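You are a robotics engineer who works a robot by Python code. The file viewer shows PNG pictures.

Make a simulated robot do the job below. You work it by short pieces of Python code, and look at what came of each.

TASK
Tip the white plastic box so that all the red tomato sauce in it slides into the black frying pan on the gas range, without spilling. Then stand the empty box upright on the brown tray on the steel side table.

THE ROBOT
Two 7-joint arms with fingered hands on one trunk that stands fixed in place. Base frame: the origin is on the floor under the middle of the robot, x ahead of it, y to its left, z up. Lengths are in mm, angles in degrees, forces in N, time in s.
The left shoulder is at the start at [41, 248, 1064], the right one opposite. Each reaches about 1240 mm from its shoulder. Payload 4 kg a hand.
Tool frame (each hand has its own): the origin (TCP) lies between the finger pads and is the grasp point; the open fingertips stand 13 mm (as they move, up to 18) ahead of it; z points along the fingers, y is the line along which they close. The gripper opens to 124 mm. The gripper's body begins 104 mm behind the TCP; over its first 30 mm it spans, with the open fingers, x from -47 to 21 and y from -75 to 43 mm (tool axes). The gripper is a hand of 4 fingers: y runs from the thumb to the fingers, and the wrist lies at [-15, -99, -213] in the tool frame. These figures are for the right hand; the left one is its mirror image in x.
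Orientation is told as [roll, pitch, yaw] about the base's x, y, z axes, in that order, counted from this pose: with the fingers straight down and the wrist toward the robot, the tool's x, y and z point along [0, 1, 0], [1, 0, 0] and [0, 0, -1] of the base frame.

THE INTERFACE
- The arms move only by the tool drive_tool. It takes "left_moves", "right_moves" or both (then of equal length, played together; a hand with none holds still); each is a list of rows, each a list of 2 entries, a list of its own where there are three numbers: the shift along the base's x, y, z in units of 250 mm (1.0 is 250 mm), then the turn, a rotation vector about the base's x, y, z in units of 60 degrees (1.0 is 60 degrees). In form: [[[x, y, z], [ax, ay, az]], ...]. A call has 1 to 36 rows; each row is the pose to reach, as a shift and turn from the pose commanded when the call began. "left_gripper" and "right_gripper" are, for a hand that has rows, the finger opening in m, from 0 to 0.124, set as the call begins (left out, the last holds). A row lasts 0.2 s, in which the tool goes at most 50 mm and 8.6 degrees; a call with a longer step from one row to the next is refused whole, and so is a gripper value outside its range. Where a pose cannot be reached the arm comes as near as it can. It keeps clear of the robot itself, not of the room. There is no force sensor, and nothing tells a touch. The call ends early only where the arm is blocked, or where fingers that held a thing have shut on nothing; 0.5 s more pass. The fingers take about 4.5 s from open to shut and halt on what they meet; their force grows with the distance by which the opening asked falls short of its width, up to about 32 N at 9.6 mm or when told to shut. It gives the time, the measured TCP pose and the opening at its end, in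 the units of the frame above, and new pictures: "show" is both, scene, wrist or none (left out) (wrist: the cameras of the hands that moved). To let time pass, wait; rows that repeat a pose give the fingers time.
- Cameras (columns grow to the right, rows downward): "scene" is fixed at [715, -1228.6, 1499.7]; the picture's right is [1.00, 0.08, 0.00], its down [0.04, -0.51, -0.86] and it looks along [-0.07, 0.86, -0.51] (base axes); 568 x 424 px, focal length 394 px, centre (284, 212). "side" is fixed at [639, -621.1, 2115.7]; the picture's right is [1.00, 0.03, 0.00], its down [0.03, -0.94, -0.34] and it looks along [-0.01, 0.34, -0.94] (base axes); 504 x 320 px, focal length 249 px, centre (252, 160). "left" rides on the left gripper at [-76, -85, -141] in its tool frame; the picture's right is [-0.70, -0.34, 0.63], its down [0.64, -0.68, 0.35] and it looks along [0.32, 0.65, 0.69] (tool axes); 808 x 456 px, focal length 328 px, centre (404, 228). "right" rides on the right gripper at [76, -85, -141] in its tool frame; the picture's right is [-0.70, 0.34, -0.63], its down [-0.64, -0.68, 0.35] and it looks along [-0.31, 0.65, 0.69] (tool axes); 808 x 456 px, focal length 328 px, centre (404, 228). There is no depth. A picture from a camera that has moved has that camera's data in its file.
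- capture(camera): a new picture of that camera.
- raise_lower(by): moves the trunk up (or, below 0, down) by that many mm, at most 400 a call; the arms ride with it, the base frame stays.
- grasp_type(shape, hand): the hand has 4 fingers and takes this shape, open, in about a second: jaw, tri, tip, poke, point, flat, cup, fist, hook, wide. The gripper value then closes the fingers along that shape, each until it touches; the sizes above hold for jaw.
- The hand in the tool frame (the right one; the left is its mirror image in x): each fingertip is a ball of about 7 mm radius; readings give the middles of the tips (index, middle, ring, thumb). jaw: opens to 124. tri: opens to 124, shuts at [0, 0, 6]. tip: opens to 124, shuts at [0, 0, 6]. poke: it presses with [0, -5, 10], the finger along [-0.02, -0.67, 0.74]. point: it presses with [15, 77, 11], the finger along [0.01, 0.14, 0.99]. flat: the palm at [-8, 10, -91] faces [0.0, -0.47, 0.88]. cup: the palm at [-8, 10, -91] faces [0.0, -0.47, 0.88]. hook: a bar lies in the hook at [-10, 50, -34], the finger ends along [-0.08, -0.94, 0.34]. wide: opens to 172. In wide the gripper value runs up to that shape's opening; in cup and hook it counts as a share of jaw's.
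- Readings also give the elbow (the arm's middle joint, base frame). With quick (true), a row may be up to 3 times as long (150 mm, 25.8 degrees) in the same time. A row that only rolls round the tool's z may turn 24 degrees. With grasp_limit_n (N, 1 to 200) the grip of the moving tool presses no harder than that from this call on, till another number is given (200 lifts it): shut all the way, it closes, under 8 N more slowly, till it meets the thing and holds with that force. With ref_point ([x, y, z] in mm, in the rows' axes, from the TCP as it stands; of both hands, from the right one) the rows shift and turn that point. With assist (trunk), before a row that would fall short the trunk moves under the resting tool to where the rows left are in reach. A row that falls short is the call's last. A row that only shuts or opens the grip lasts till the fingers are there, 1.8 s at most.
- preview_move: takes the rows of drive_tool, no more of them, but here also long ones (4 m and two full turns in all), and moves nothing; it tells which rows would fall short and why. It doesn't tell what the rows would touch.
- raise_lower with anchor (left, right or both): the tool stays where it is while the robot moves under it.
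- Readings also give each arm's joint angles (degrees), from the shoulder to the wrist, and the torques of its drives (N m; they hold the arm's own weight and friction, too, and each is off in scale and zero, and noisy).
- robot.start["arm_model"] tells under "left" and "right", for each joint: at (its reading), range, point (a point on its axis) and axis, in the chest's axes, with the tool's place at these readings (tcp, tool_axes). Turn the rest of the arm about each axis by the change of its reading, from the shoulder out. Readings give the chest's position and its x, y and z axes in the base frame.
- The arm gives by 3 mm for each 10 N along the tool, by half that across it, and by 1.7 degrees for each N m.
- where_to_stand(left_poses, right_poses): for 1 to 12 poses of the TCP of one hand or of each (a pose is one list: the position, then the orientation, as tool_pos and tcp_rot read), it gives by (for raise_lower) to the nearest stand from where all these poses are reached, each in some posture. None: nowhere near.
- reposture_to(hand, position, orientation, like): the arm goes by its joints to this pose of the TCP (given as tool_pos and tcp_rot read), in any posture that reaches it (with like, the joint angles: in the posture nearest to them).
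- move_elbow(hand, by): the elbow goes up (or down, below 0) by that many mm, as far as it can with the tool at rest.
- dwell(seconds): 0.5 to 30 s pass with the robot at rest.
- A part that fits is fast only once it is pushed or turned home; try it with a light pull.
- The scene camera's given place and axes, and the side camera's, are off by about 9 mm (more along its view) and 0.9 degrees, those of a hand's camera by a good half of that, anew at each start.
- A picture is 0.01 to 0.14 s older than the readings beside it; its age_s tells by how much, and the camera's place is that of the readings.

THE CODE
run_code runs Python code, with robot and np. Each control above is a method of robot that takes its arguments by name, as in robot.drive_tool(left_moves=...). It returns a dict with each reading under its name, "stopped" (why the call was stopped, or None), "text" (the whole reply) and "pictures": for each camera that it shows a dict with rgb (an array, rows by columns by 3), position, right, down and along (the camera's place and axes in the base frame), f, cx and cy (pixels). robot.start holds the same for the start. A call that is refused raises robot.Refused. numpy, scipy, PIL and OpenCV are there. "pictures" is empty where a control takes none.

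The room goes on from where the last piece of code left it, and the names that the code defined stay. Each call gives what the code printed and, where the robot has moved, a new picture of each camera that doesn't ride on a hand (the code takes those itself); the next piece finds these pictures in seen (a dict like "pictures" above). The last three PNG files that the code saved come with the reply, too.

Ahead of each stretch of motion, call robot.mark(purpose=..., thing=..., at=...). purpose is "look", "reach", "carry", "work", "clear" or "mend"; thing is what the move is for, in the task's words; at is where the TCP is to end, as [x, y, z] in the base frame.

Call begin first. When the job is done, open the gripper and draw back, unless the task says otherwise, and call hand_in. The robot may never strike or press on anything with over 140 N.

Request:
begin()

```text
The code runs in /workdir/runs/start0.
t: 0.0
left_tool_pos: [761.3, 60.0, 1232.1]
left_tcp_rot: [0.1, 0.1, 0.1]
left_opening: 123.5
left_shape: jaw
left_fingertips: [[-8.5, 68.4, 4.8], [9.6, 68.8, 4.6], [26.3, 69.8, 0.4], [0.5, -68.3, 0.5]]
left_joint angles: [102.3, 20.9, -48.2, 92.6, 56.6, -115.5, 52.1]
left_joint torques: [62.33, -2.24, 13.09, 4.1, -0.4, 1.25, 0.35]
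left_elbow: [534.3, 407.4, 1122.3]
right_tool_pos: [467.3, -428.0, 1248.7]
right_tcp_rot: [-0.1, 0.1, -0.1]
right_opening: 123.6
right_shape: jaw
right_fingertips: [[7.5, 68.6, 5.1], [-9.0, 69.0, 5.3], [-26.5, 69.4, 0.1], [0.2, -68.5, 0.9]]
right_joint angles: [102.2, 70.5, -34.2, 122.2, 93.3, -115.7, 47.0]
right_joint torques: [21.52, -3.76, 9.24, -7.09, -0.12, 0.69, -0.12]
right_elbow: [233.6, -731.3, 1106.2]
trunk travel left (down, up): [-227.0, 251.0]
chest position: [5.5, -3.1, 1067.9]
chest axes: [[0.9878, 0.0004, -0.1555], [0.0, 1.0, 0.0027], [0.1555, -0.0026, 0.9878]]
at 0 s; pictures: scene, side
```

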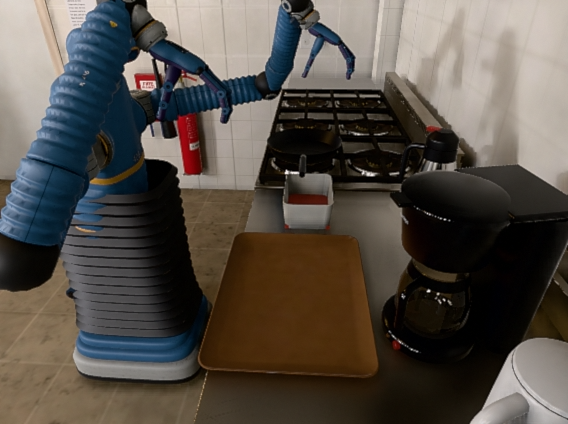

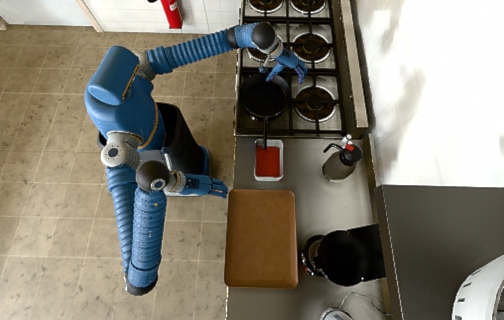

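```python
from PIL import Image
import cv2
print(robot.start.keys())
P={}
for c in ['scene','side','left','right']:
    r=robot.capture(camera=c)
    P[c]=r['pictures'][c]
    print(c,{k:v for k,v in P[c].items() if k!='rgb'})
def crop(p,box,s,name):
    im=Image.fromarray(p['rgb']).crop(box)
    im=im.resize((im.width*s,im.height*s),Image.BICUBIC); im.save(name)
crop(P['scene'],(240,110,400,260),6,'a.png')
Image.fromarray(P['left']['rgb']).save('l.png')
Image.fromarray(P['right']['rgb']).save('r.png')
print(robot.start['arm_model'])
```

```text
dict_keys(['stopped', 'text', 't', 'left_tool_pos', 'left_tcp_rot', 'left_opening', 'left_shape', 'left_fingertips', 'left_joint angles', 'left_joint torques', 'left_elbow', 'right_tool_pos', 'right_tcp_rot', 'right_opening', 'right_shape', 'right_fingertips', 'right_joint angles', 'right_joint torques', 'right_elbow', 'trunk travel left (down, up)', 'chest position', 'chest axes', 'pictures', 'arm_model'])
scene {'position': array([  715. , -1228.6,  1499.7]), 'right': array([0.9966, 0.0819, 0.    ]), 'down': array([ 0.0417, -0.5074, -0.8607]), 'along': array([-0.0705,  0.8578, -0.5091]), 'f': 394.2, 'cx': 284.0, 'cy': 212.0, 'age_s': 0.128}
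side {'position': array([ 639. , -621.1, 2115.7]), 'right': array([0.9996, 0.0283, 0.    ]), 'down': array([ 0.0267, -0.9412, -0.3369]), 'along': array([-0.0095,  0.3367, -0.9416]), 'f': 248.8, 'cx': 252.0, 'cy': 160.0, 'age_s': 0.138}
left {'position': array([ 676.8,  -17. , 1372.3]), 'right': array([-0.3377, -0.6946, -0.6351]), 'down': array([-0.6826,  0.6454, -0.3429]), 'along': array([ 0.6481,  0.3177, -0.6921]), 'f': 328.0, 'cx': 404.0, 'cy': 228.0, 'age_s': 0.133}
right {'position': array([ 382.7, -351.4, 1389.3]), 'right': array([ 0.3385, -0.6962,  0.6329]), 'down': array([-0.6813, -0.6454, -0.3454]), 'along': array([ 0.649 , -0.3143, -0.6929]), 'f': 328.0, 'cx': 404.0, 'cy': 228.0, 'age_s': 0.131}
{'left': {'at': [102.34, 20.9, -48.15, 92.59, 56.59, -115.54, 52.14], 'range': [[-66.0, 170.0], [-23.0, 147.0], [-147.0, 147.0], [2.0, 144.0], [-164.0, 164.0], [-115.0, 115.0], [-172.0, 172.0]], 'point': [[34.4, 165.6, 1.0], [34.5, 250.9, 0.7], [176.7, 306.6, 32.5], [512.7, 411.1, 132.4], [557.3, 314.0, 248.7], [580.8, 82.5, 477.5], [620.4, 82.3, 439.5]], 'axis': [[-0.0004, -1.0, 0.0026], [-0.2186, 0.0026, 0.9758], [-0.9117, -0.357, -0.2033], [0.3949, -0.6251, -0.6732], [-0.072, 0.7095, -0.701], [-0.5471, -0.6158, -0.567], [-0.7214, 0.0033, 0.6925]], 'slides': [False, False, False, False, False, False, False], 'tcp': [712.5, 66.6, 282.9], 'tool_axes': [[0.0006, 1.0, -0.0041], [0.9872, 0.0001, 0.1594], [0.1594, -0.0042, -0.9872]]}, 'right': {'at': [102.18, 70.47, -34.23, 122.17, 93.32, -115.67, 47.02], 'range': [[-66.0, 170.0], [-23.0, 147.0], [-147.0, 147.0], [2.0, 144.0], [-164.0, 164.0], [-115.0, 115.0], [-172.0, 172.0]], 'point': [[34.3, -159.9, 1.8], [34.3, -245.2, 2.0], [85.1, -392.3, 13.7], [216.2, -728.3, 74.5], [250.3, -652.0, 208.5], [287.4, -435.7, 450.0], [327.0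, -435.8, 411.9]], 'axis': [[-0.0004, -1.0, 0.0026], [0.2159, -0.0026, -0.9764], [0.326, -0.9424, 0.0746], [-0.8824, -0.275, 0.3817], [0.1136, 0.6628, 0.7401], [0.5068, -0.6794, 0.5306], [0.721, -0.0033, -0.6929]], 'slides': [False, False, False, False, False, False, False], 'tcp': [419.1, -421.6, 255.2], 'tool_axes': [[0.0002, 1.0, -0.0047], [0.9873, 0.0006, 0.1588], [0.1588, -0.0046, -0.9873]]}}
at 0 s; pictures: a.png, l.png, r.png
```

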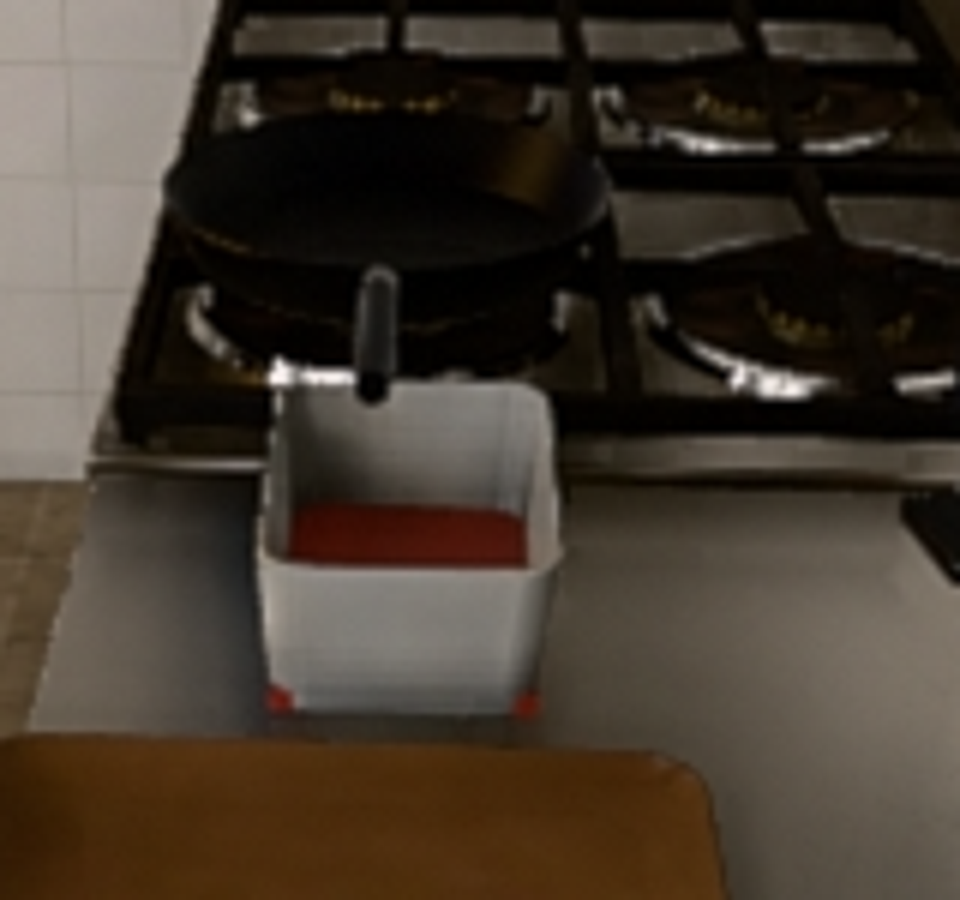

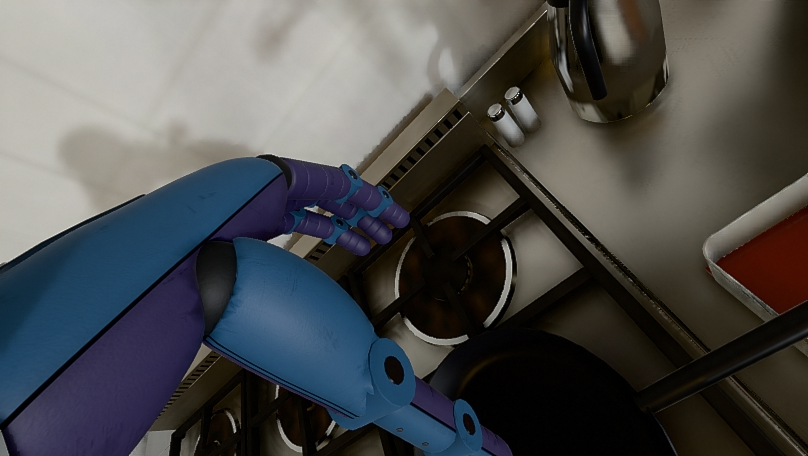

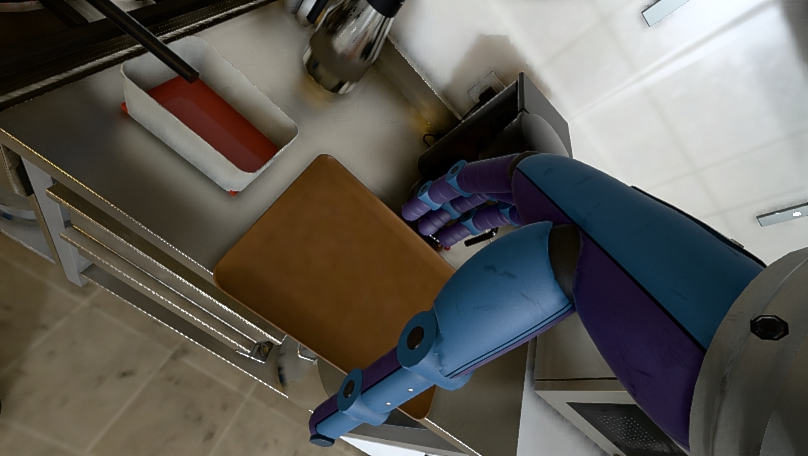

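```python
def crop(p,box,s,name,g=1.0):
    a=p['rgb'].astype(float)/255
    a=(a**g*255).astype(np.uint8)
    im=Image.fromarray(a).crop(box)
    im=im.resize((im.width*s,im.height*s),Image.BICUBIC); im.save(name)
crop(P['side'],(220,60,320,200),8,'a.png',0.6)
crop(P['right'],(80,0,340,220),5,'b.png',0.7)
crop(P['left'],(408,156,808,456),3,'c.png',0.5)
```

```text
at 0 s; pictures: a.png, b.png, c.png
```

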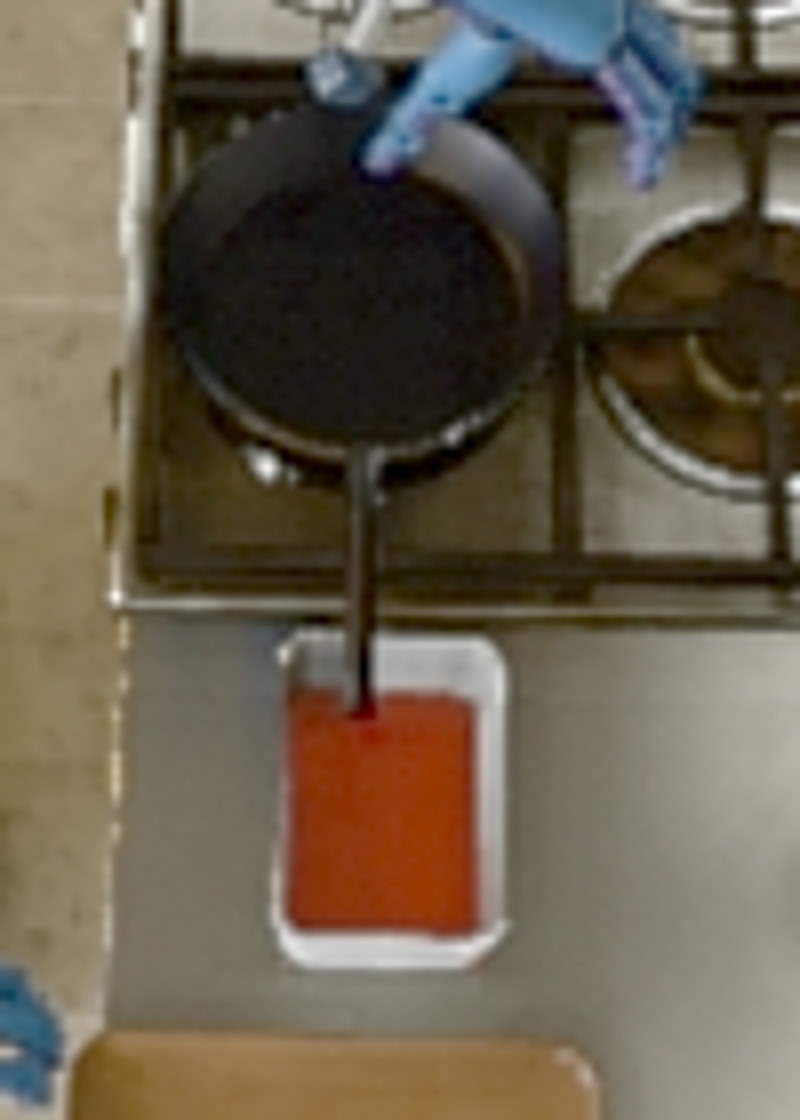

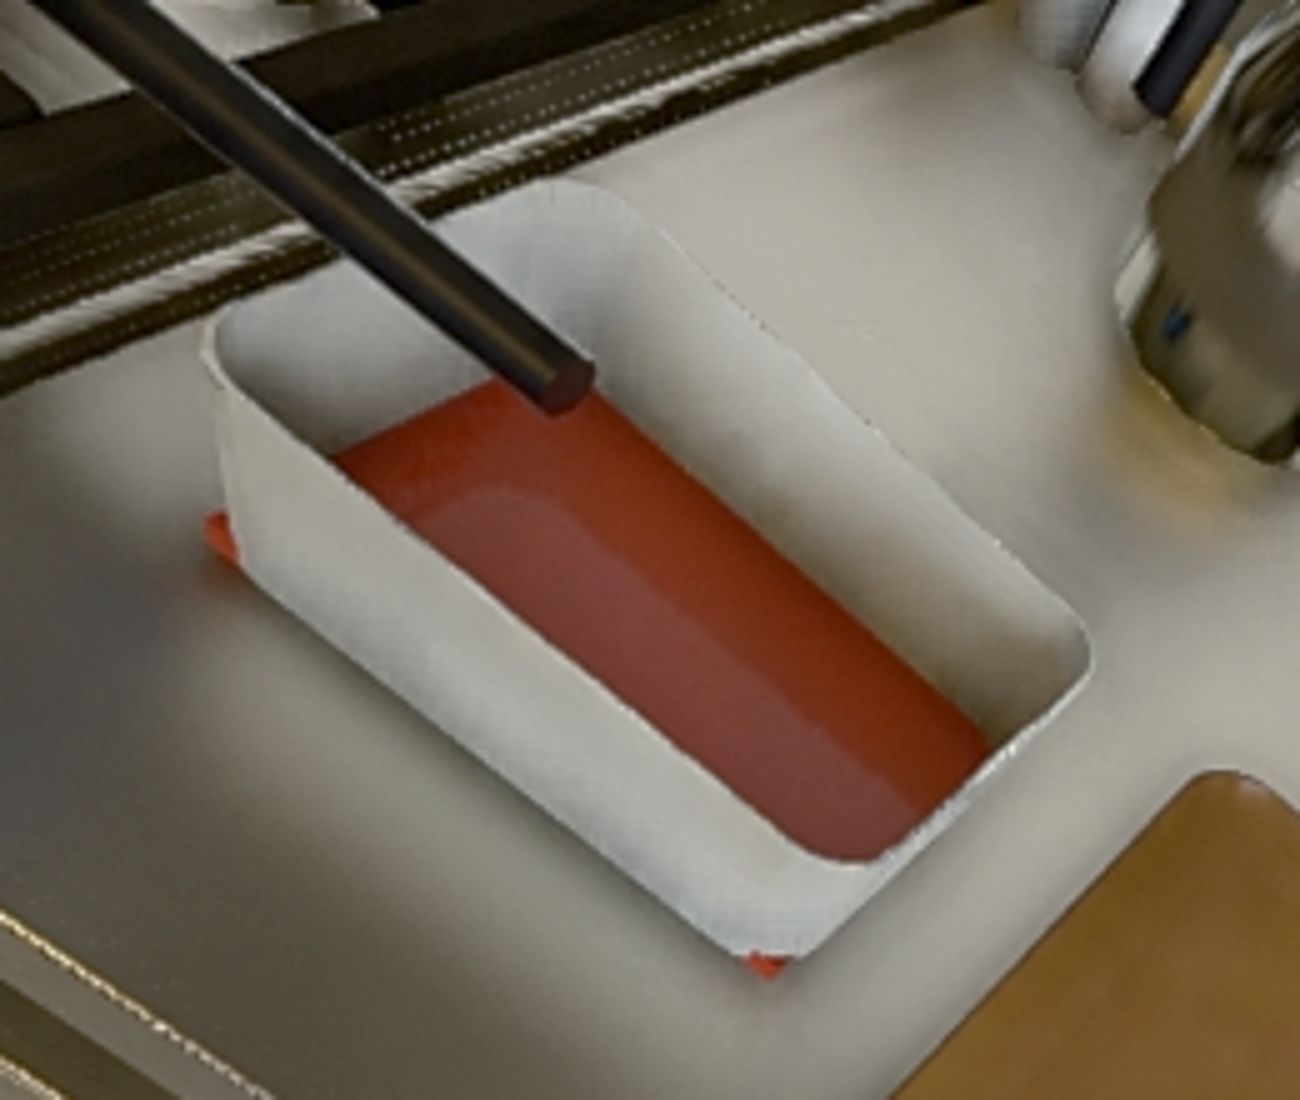

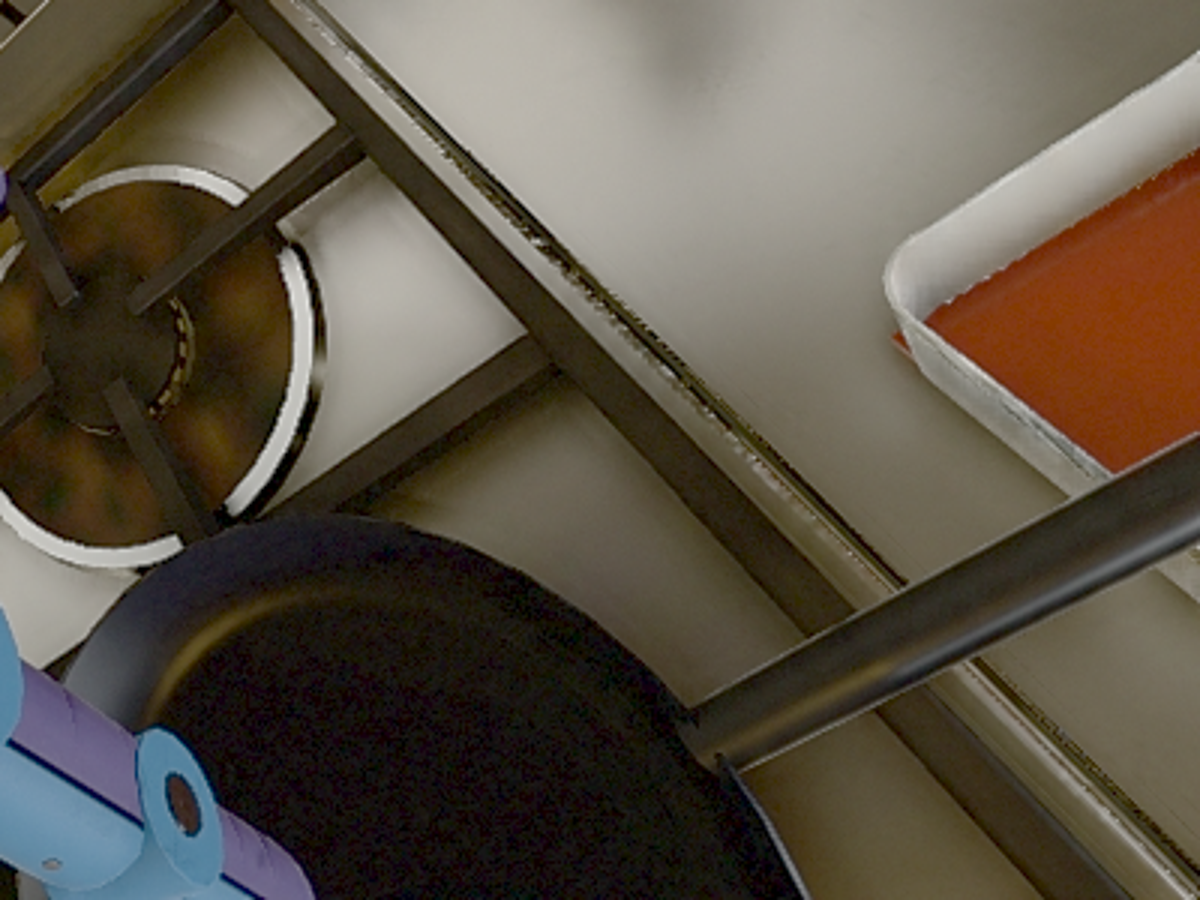

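```python
def ray(p,u,v):
    d=p['along']+p['right']*(u-p['cx'])/p['f']+p['down']*(v-p['cy'])/p['f']
    return np.array(p['position'],float),d/np.linalg.norm(d)
def tri(obs):
    A=np.zeros((3,3));b=np.zeros(3);R=[]
    for p,u,v in obs:
        o,d=ray(p,u,v);M=np.eye(3)-np.outer(d,d);A+=M;b+=M@o;R.append((o,M))
    x=np.linalg.solve(A,b)
    return x.round(1),[round(float(np.linalg.norm(M@(x-o))),1) for o,M in R]
def onz(p,u,v,z):
    o,d=ray(p,u,v);return (o+d*(z-o[2])/d[2]).round(1)
def proj(p,X):
    X=np.atleast_2d(X)-p['position'];z=X@p['along']
    return np.c_[p['cx']+p['f']*(X@p['right'])/z,p['cy']+p['f']*(X@p['down'])/z]
S=lambda u,v:(P['scene'],240+u/6,110+v/6)
D=lambda u,v:(P['side'],220+u/8,60+v/8)
Rr=lambda u,v:(P['right'],80+u/5,v/5)
L=lambda u,v:(P['left'],408+u/3,156+v/3)
print('handle end',tri([S(373,388),D(362,712),Rr(568,388)]))
print('handle root',tri([S(378,275),D(366,452),L(700,742)]))
print('sauce --',tri([S(268,712),Rr(768,980)]))
print('rim --',tri([S(268,560),Rr(850,865),D(283,950)]))
print('rim +-',tri([S(555,565),Rr(1092,650),D(500,950)]))
print('rim ++',tri([S(542,388),Rr(590,183),D(497,643),L(886,270)]))
print('rim -+',tri([S(280,382),Rr(205,340),D(288,638)]))
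print('tray far right',tri([S(690,765),Rr(1225,770),D(588,1055)]))
print('tray far left',tri([(P['scene'],237,235),(P['right'],214,275),D(83,1045)]))
```

```text
handle end (array([ 686.6, -171.6, 1004.5]), [4.9, 6.4, 4.5])
handle root (array([685.6,  28.3, 979.3]), [8.9, 6.5, 3.2])
sauce -- (array([ 645.2, -298.9,  897.6]), [5.7, 5.7])
rim -- (array([ 644.7, -303.7,  979.5]), [4.0, 6.1, 4.7])
rim +- (array([ 771.2, -300.5,  977.4]), [2.7, 3.1, 4.9])
rim ++ (array([ 771.9, -108.2,  974.1]), [5.0, 9.2, 5.1, 4.7])
rim -+ (array([ 640.4, -117.5,  983. ]), [9.0, 6.9, 9.2])
tray far right (array([ 833.6, -351.4,  909.9]), [1.9, 0.7, 2.2])
tray far left (array([ 525.6, -355.4,  909.7]), [10.7, 10.5, 2.3])
at 0 s; pictures: none, as the robot has not moved
```

```python
from scipy.spatial.transform import Rotation as Rot
from PIL import ImageDraw
R0=np.array([[0,1,0],[1,0,0],[0,0,-1]],float).T
def Rof(rpy): return Rot.from_euler('xyz',rpy,degrees=True).as_matrix()@R0
def rpyof(R): return Rot.from_matrix(R@R0.T).as_euler('xyz',degrees=True)
st=robot.start
tips={h:np.array(st[h+'_tool_pos'])+np.array(st[h+'_fingertips'])@Rof(st[h+'_tcp_rot']).T for h in['left','right']}
def view(p,box,s,name,pts=None,g=0.7,lines=None):
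    a=(( p['rgb']/255.)**g*255).astype(np.uint8)
    im=Image.fromarray(a).crop(box);im=im.resize((im.width*s,im.height*s),Image.BICUBIC)
    d=ImageDraw.Draw(im)
    if pts is not None:
        for u,v in proj(p,pts):
            x,y=(u-box[0])*s,(v-box[1])*s;d.ellipse([x-3,y-3,x+3,y+3],fill=(0,255,0))
    for l in lines or []:
        q=(proj(p,l)-box[:2])*s;d.line([tuple(k) for k in q],fill=(0,255,255),width=1)
    im.save(name)
allt=np.vstack(list(tips.values()));print(allt)
view(P['scene'],(140,20,380,140),5,'a.png',allt)
view(P['side'],(160,50,320,210),7,'b.png',allt)
view(P['right'],(280,130,540,456),3,'c.png',tips['right'])
```

```text
[[ 829.70620885   51.62776907 1227.16579889]
 [ 830.07502204   69.7280637  1227.39669055]
 [ 831.05326608   86.42244067 1231.62407936]
 [ 692.99846273   60.38166387 1231.72008011]
 [ 535.90394145 -420.62863778 1243.46719607]
 [ 536.27484294 -437.12963419 1243.29529642]
 [ 536.65344335 -454.62121925 1248.52512565]
 [ 398.79898359 -427.68201385 1247.91920867]]
at 0 s; pictures: a.png, b.png, c.png
```

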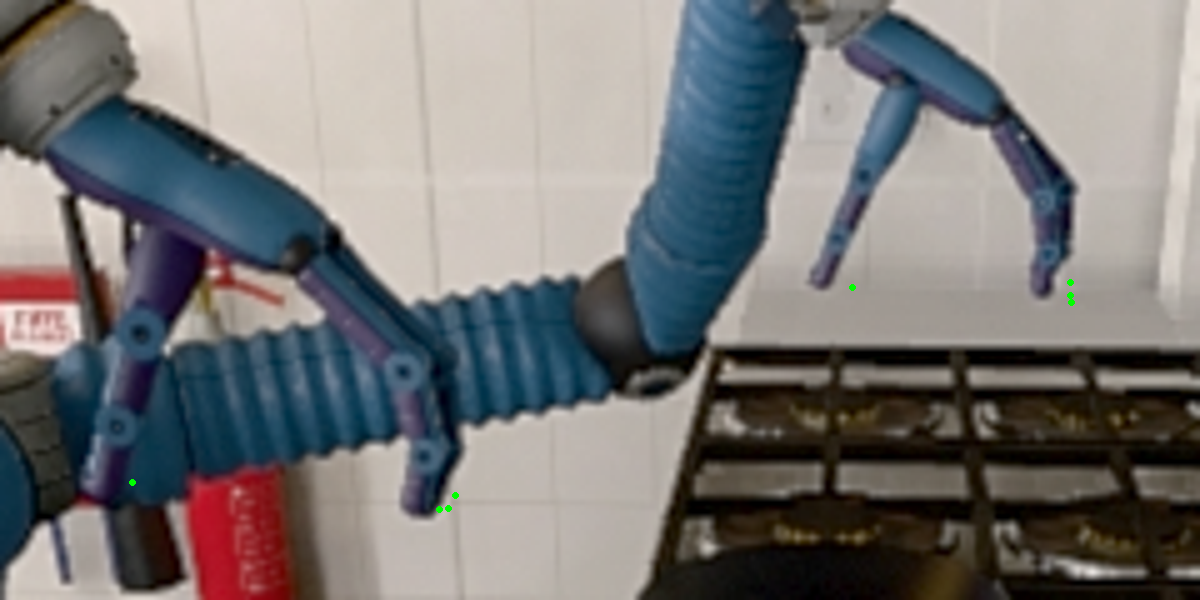

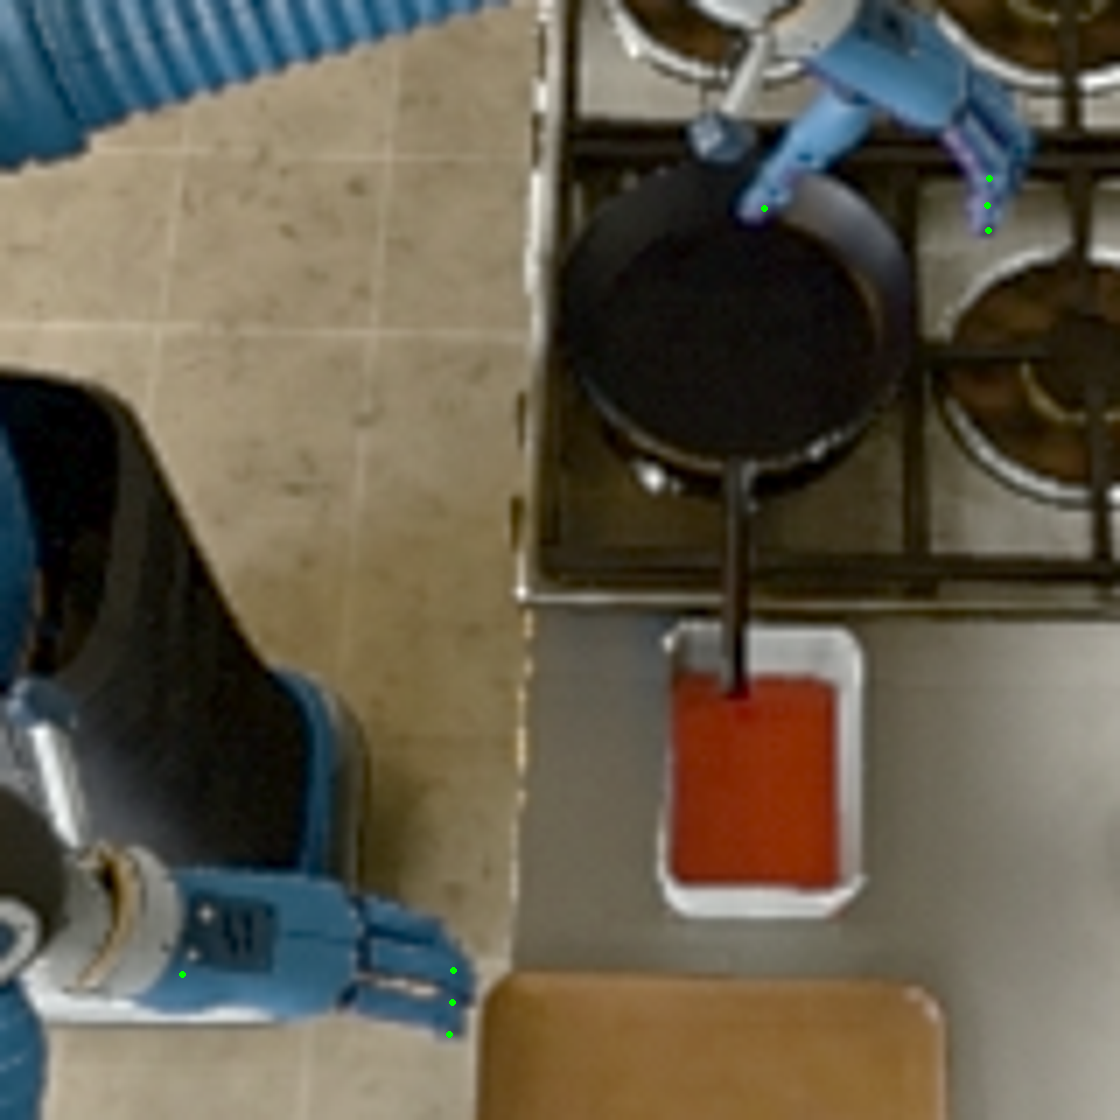

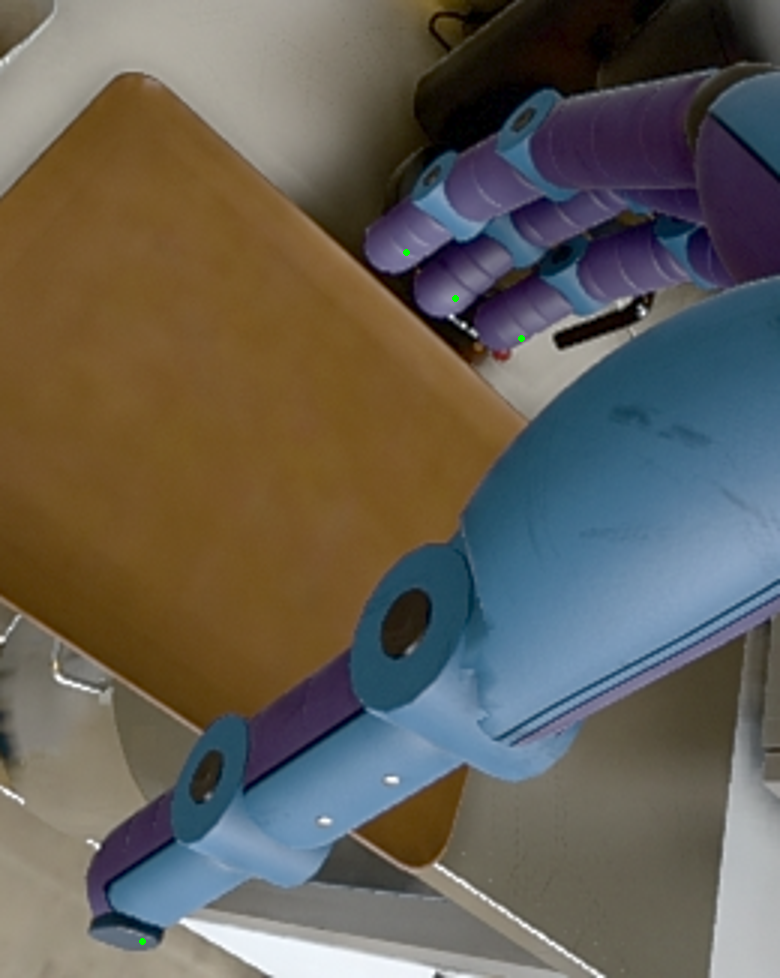

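```python
view(P['scene'],(180,100,480,400),4,'a.png',g=0.55)
view(P['side'],(210,60,400,300),5,'b.png',g=0.6)
view(P['left'],(300,0,700,300),3,'c.png',tips['left'],g=0.55)
```

```text
at 0 s; pictures: a.png, b.png, c.png
```

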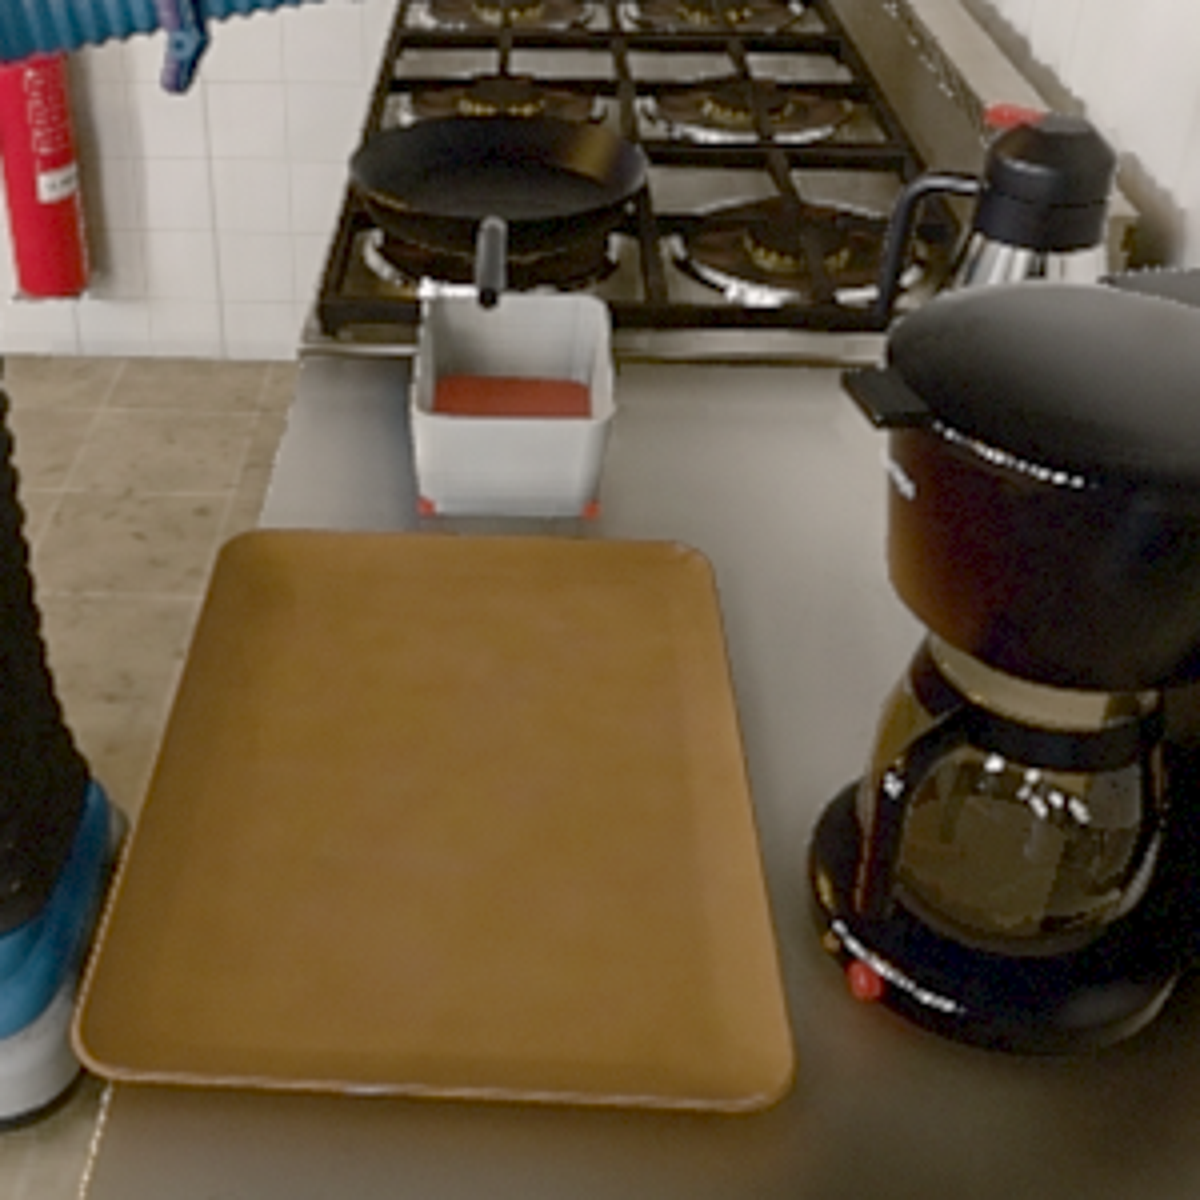

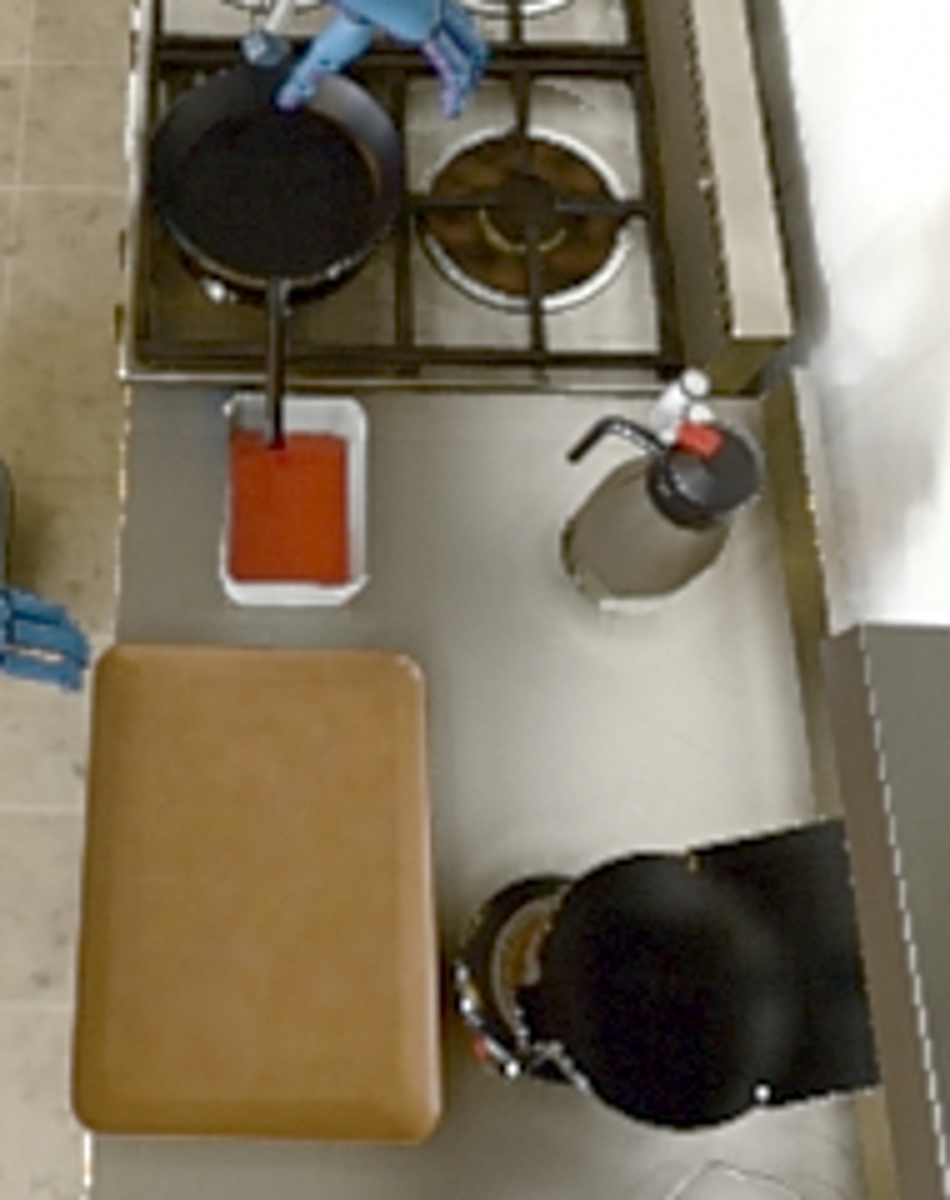

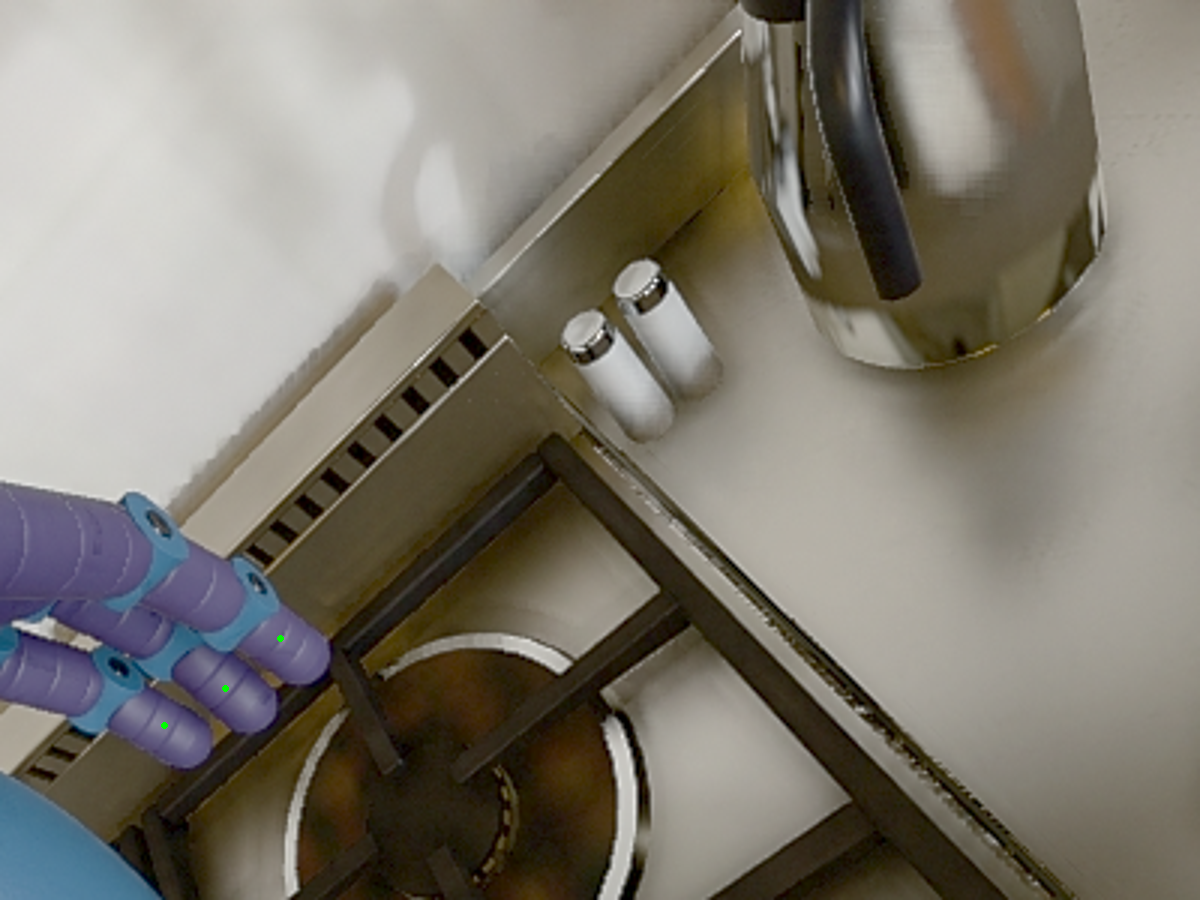

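```python
view(P['right'],(0,0,480,456),3,'d.png',g=0.55)
```

```text
at 0 s; pictures: d.png
```

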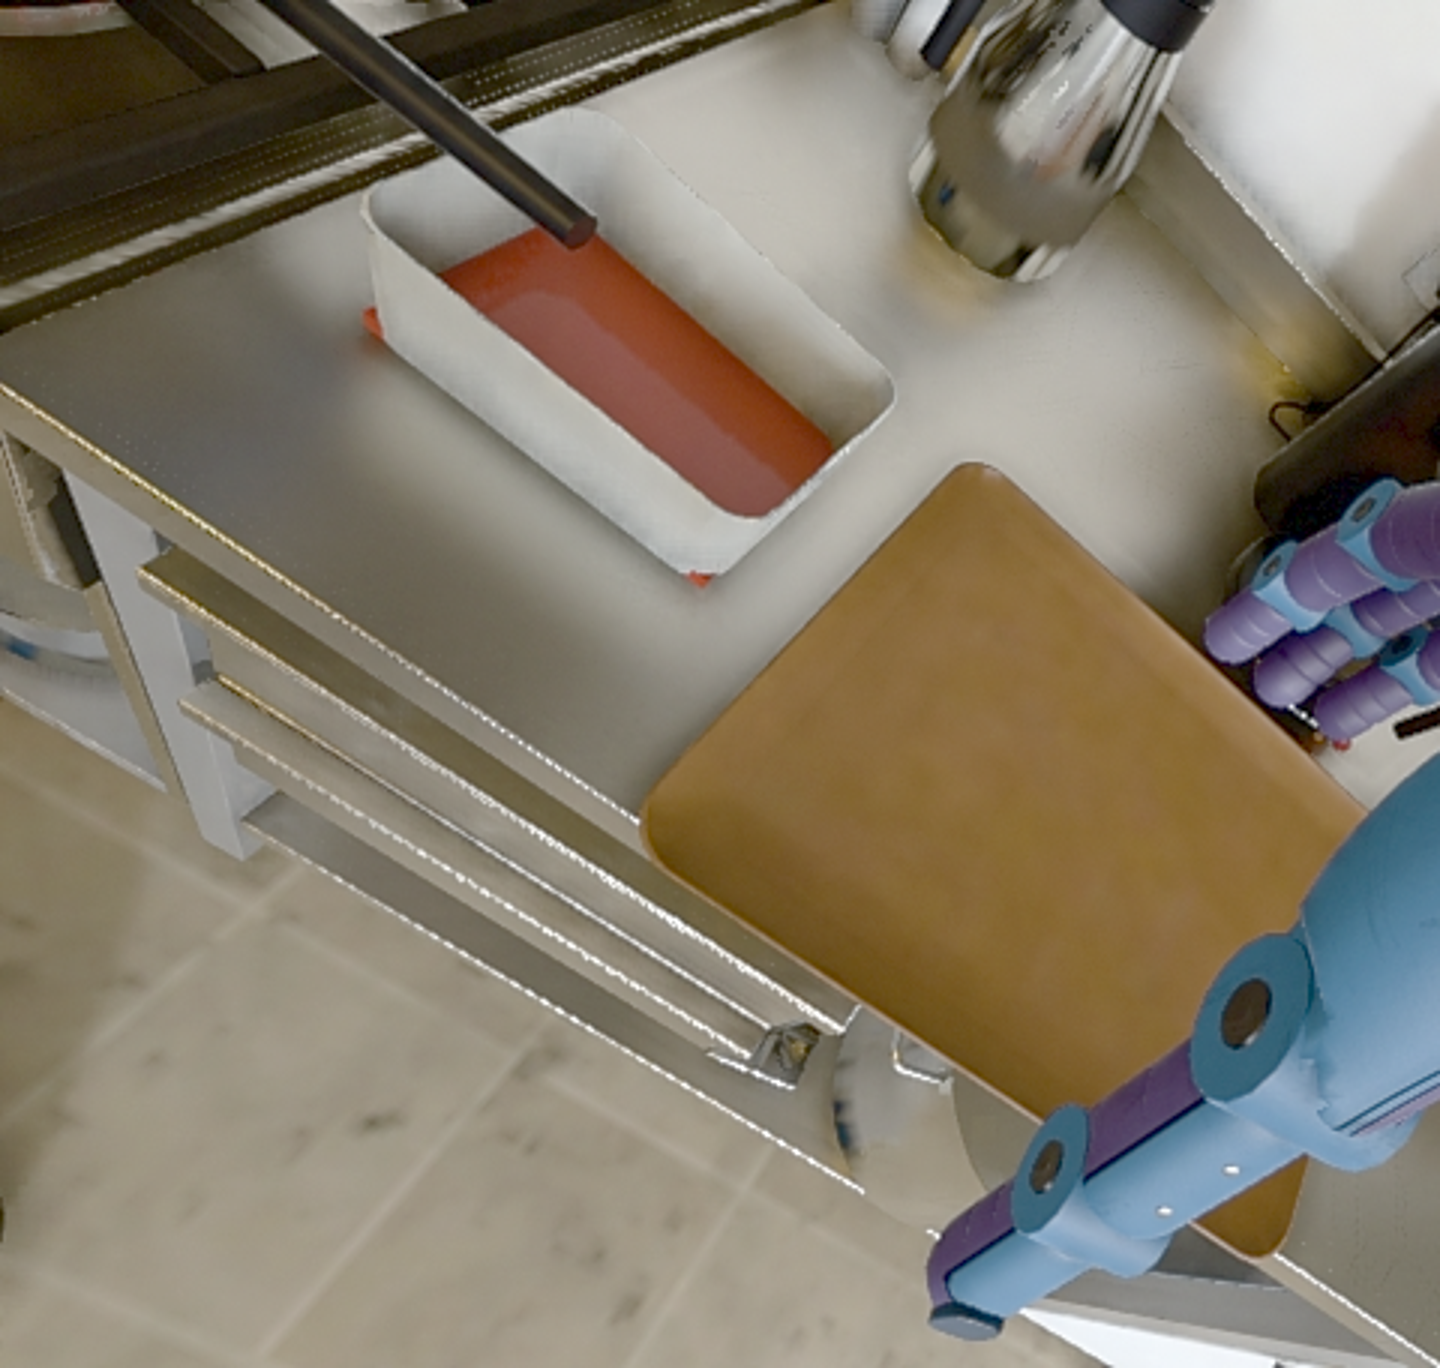

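```python
from scipy.optimize import least_squares
def mk(c,x0,y0,s): return lambda u,v:(c,x0+u/s,y0+v/s)
s6=mk('scene',240,110,6);s5=mk('scene',140,20,5);s4=mk('scene',180,100,4)
d8=mk('side',220,60,8);d7=mk('side',160,50,7);d5=mk('side',210,60,5)
r5=mk('right',80,0,5);r3=mk('right',0,0,3);rf=mk('right',280,130,3)
l3=mk('left',408,156,3);lf=mk('left',300,0,3)
known=[(tips['left'][3],s5(821,276)),(tips['left'][0],s5(1043,286)),(tips['right'][3],s5(98,487)),(tips['right'][1],s5(419,502)),
(tips['left'][3],d7(756,205)),(tips['left'][0],d7(984,222)),(tips['right'][2],d7(448,1027)),
(tips['right'][0],rf(392,246)),(tips['right'][1],rf(441,290)),(tips['right'][2],rf(503,323)),
(tips['left'][0],lf(302,658)),(tips['left'][1],lf(249,706)),(tips['left'][2],lf(184,741))]
pts={'hend':[s6(373,388),d8(362,712),r5(568,388)],
'hroot':[s6(378,280),d8(366,455),l3(700,742)],
'sc--':[s6(268,712),r5(768,980)],
'jugh':[d5(573,458),lf(900,291),r3(935,62)],
'salt':[d5(695,382),lf(585,329)],
'back1':[d5(735,336),lf(478,301)],
'back2':[d5(790,338),lf(437,263),s4(1138,215)],
'red':[s4(864,982),d5(481,1050),r3(1340,742)],
'grid':[d5(404,352),l3(543,325),s6(625,400)],
'grid2':[d5(537,355),l3(350,118)],
'rcorner':[s6(90,466),d8(116,601)],
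}
curves={'box':[s6(330,569),s6(420,570),s6(500,571),s6(450,381),s6(500,382),s6(556,470),s6(560,530),s6(262,520),s6(270,440),
d8(420,634),d8(330,632),d8(507,720),d8(508,850),d8(277,760),d8(274,880),d8(340,966),d8(430,968),
r5(260,410),r5(400,520),r5(600,683),r5(750,812),r5(850,866),r5(930,825),r5(1040,720),r5(1093,655),r5(1000,545),r5(870,425),r5(720,285),r5(570,180),r5(470,207),r5(300,273),r5(205,335),
l3(1150,85),l3(1050,150),l3(950,212),l3(884,278),l3(950,352),l3(1050,432)],
'tray':[s4(300,531),s4(500,535),s4(650,540),s4(722,610),s4(755,800),s4(790,1020),s4(700,1110),s4(400,1095),s4(150,1082),s4(90,970),s4(150,770),s4(205,590),s4(228,540),s4(704,553),s4(783,1097),s4(80,1063),
d5(150,645),d5(350,650),d5(428,750),d5(440,1050),d5(350,1141),d5(150,1136),d5(75,1050),d5(89,750),
r3(700,739),r3(820,607),r3(930,487),r3(972,462),r3(1050,521),r3(1180,640),r3(1340,786),r3(642,828),r3(720,913),r3(900,1029),r3(1030,1113),r3(1262,1257),r3(1301,1190)],
'pan':[s6(165,190),s6(609,195),s6(390,110),s6(280,120),s6(500,123),s6(300,262),s6(470,262),s6(210,235),s6(570,233),
d8(162,280),d8(566,275),d8(300,106),d8(480,130),d8(540,190),d8(200,178),d8(280,443),d8(460,435),d8(200,375),d8(535,370),
l3(320,515),l3(200,541),l3(100,620),l3(450,543),l3(570,603),l3(660,682),l3(770,825),l3(805,890)],
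'edge':[r3(10,392),r3(300,592),r3(630,815),r3(1290,1262),r3(1430,1357),s4(296,390),s4(262,515),s4(105,1100),s4(82,1190),d5(125,420),d5(118,600),d5(88,1170)],
'bot':[r5(260,586),r5(450,733),r5(700,928),r5(830,935),s6(330,714),s6(480,717)]}
def rrect(X,c,yaw,a,b,r):
    d=X[:2]-c;cs,sn=np.cos(yaw),np.sin(yaw);q=np.abs([cs*d[0]+sn*d[1],-sn*d[0]+cs*d[1]])-[a-r,b-r]
    return np.linalg.norm(np.maximum(q,0))+min(max(q),0)-r
cams=['scene','side','left','right']
def adj(p,x):
    q=dict(p);B=np.array([p['right'],p['down'],p['along']]).T
    B2=B@Rot.from_rotvec(np.radians(x[3:6])).as_matrix()
    q['position']=p['position']+B@x[:3];q['right'],q['down'],q['along']=B2.T;return q
def onz(p,u,v,z):
    o,d=ray(p,u,v);return (o+d*(z-o[2])/d[2])
x0=np.r_[np.zeros(24),[706,-207,0,70,103,20,978],[680,-570,0,160,225,25,910],[690,160,135,980],[540,0,895],[62,95],np.concatenate([tri([(P[c],u,v) for c,u,v in o])[0] for o in pts.values()])]
def res(x):
    C={c:adj(P[c],x[6*i:6*i+6]) for i,c in enumerate(cams)};r=[]
    for i,c in enumerate(cams):
        k=1 if i<2 else .55
        r+=list(x[6*i:6*i+3]/(k*np.array([5,5,9])))+list(x[6*i+3:6*i+6]/(.55*k))
    for X,(c,u,v) in known: r+=list((proj(C[c],X)[0]-[u,v])/(0.7 if c in cams[:2] else 3))
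    for j,o in enumerate(pts.values()):
        for c,u,v in o: r+=list((proj(C[c],x[47+3*j:50+3*j])[0]-[u,v])/(0.7 if c in cams[:2] else 1.3))
    for n,o in curves.items():
        z={'box':x[30],'tray':x[37],'pan':x[41],'edge':x[44],'bot':x[44]}[n]
        f={'box':lambda X:rrect(X,x[24:26],*x[26:30]),'tray':lambda X:rrect(X,x[31:33],*x[33:37]),'pan':lambda X:np.linalg.norm(X[:2]-x[38:40])-x[40],
           'edge':lambda X:X[0]-x[42]-x[43]*(X[1]+400),'bot':lambda X:rrect(X,x[24:26],x[26],x[45],x[46],15)}[n]
        for c,u,v in o:
            e=f(onz(C[c],u,v,z));g=np.hypot(f(onz(C[c],u+.1,v,z))-e,f(onz(C[c],u,v+.1,z))-e)*10
            r.append(e/g/0.6)
    return np.array(r)
sol=least_squares(res,x0,loss='soft_l1',x_scale='jac');x=sol.x
np.set_printoptions(suppress=True,precision=2,linewidth=150)
sd=np.sqrt(np.diag(np.linalg.inv(sol.jac.T@sol.jac)))
print(np.sqrt(np.mean(sol.fun**2)));print(x[:24].reshape(4,6))
for n,a,b in[('box',24,31),('tray',31,38),('pan',38,42),('edge',42,45),('bot',45,47)]:print(n,x[a:b],sd[a:b])
for j,n in enumerate(pts):print(n,x[47+3*j:50+3*j])
CAL={c:x[6*i:6*i+6].copy() for i,c in enumerate(cams)};C={c:adj(P[c],CAL[c]) for c in cams};XS=x.copy()
print(np.degrees(x[26]),np.degrees(x[33]))
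```

```text
0.8411480158324558
[[  3.51   0.55   1.97  -0.19   0.38   1.01]
 [ -0.64   0.98  -0.29  -0.05   0.2    0.01]
 [ -4.64  -3.37   0.84   0.21   0.22  -0.63]
 [  1.84   2.08 -14.42  -0.05   0.04   0.04]]
box [ 714.46 -200.81    0.     68.86   99.18   19.32  968.25] [1.42 1.63 0.01 0.5  0.58 1.1  1.81]
tray [ 685.2  -562.59    0.01  164.02  219.47   30.99  902.69] [1.92 1.71 0.   0.84 1.01 1.7  2.06]
pan [693.4  161.62 137.07 978.9 ] [1.61 2.59 1.05 2.21]
edge [538.92  -0.   884.39] [1.56 0.   2.41]
bot [61.08 93.8 ] [1.23 1.22]
hend [ 694.51 -164.71  993.56]
hroot [694.19  28.46 969.81]
sc-- [ 651.32 -293.48  886.23]
jugh [ 983.25 -167.15  990.12]
salt [1115.71  -76.42  975.91]
back1 [1142.89  -45.12 1019.89]
back2 [1196.79  -44.59 1018.77]
red [ 888.25 -703.98  898.18]
grid [839.92 -21.17 922.03]
grid2 [978.94 -21.19 928.61]
rcorner [531.85 -40.85 882.95]
0.20237810088480393 0.4269248668242968
at 0 s; pictures: none, as the robot has not moved
```

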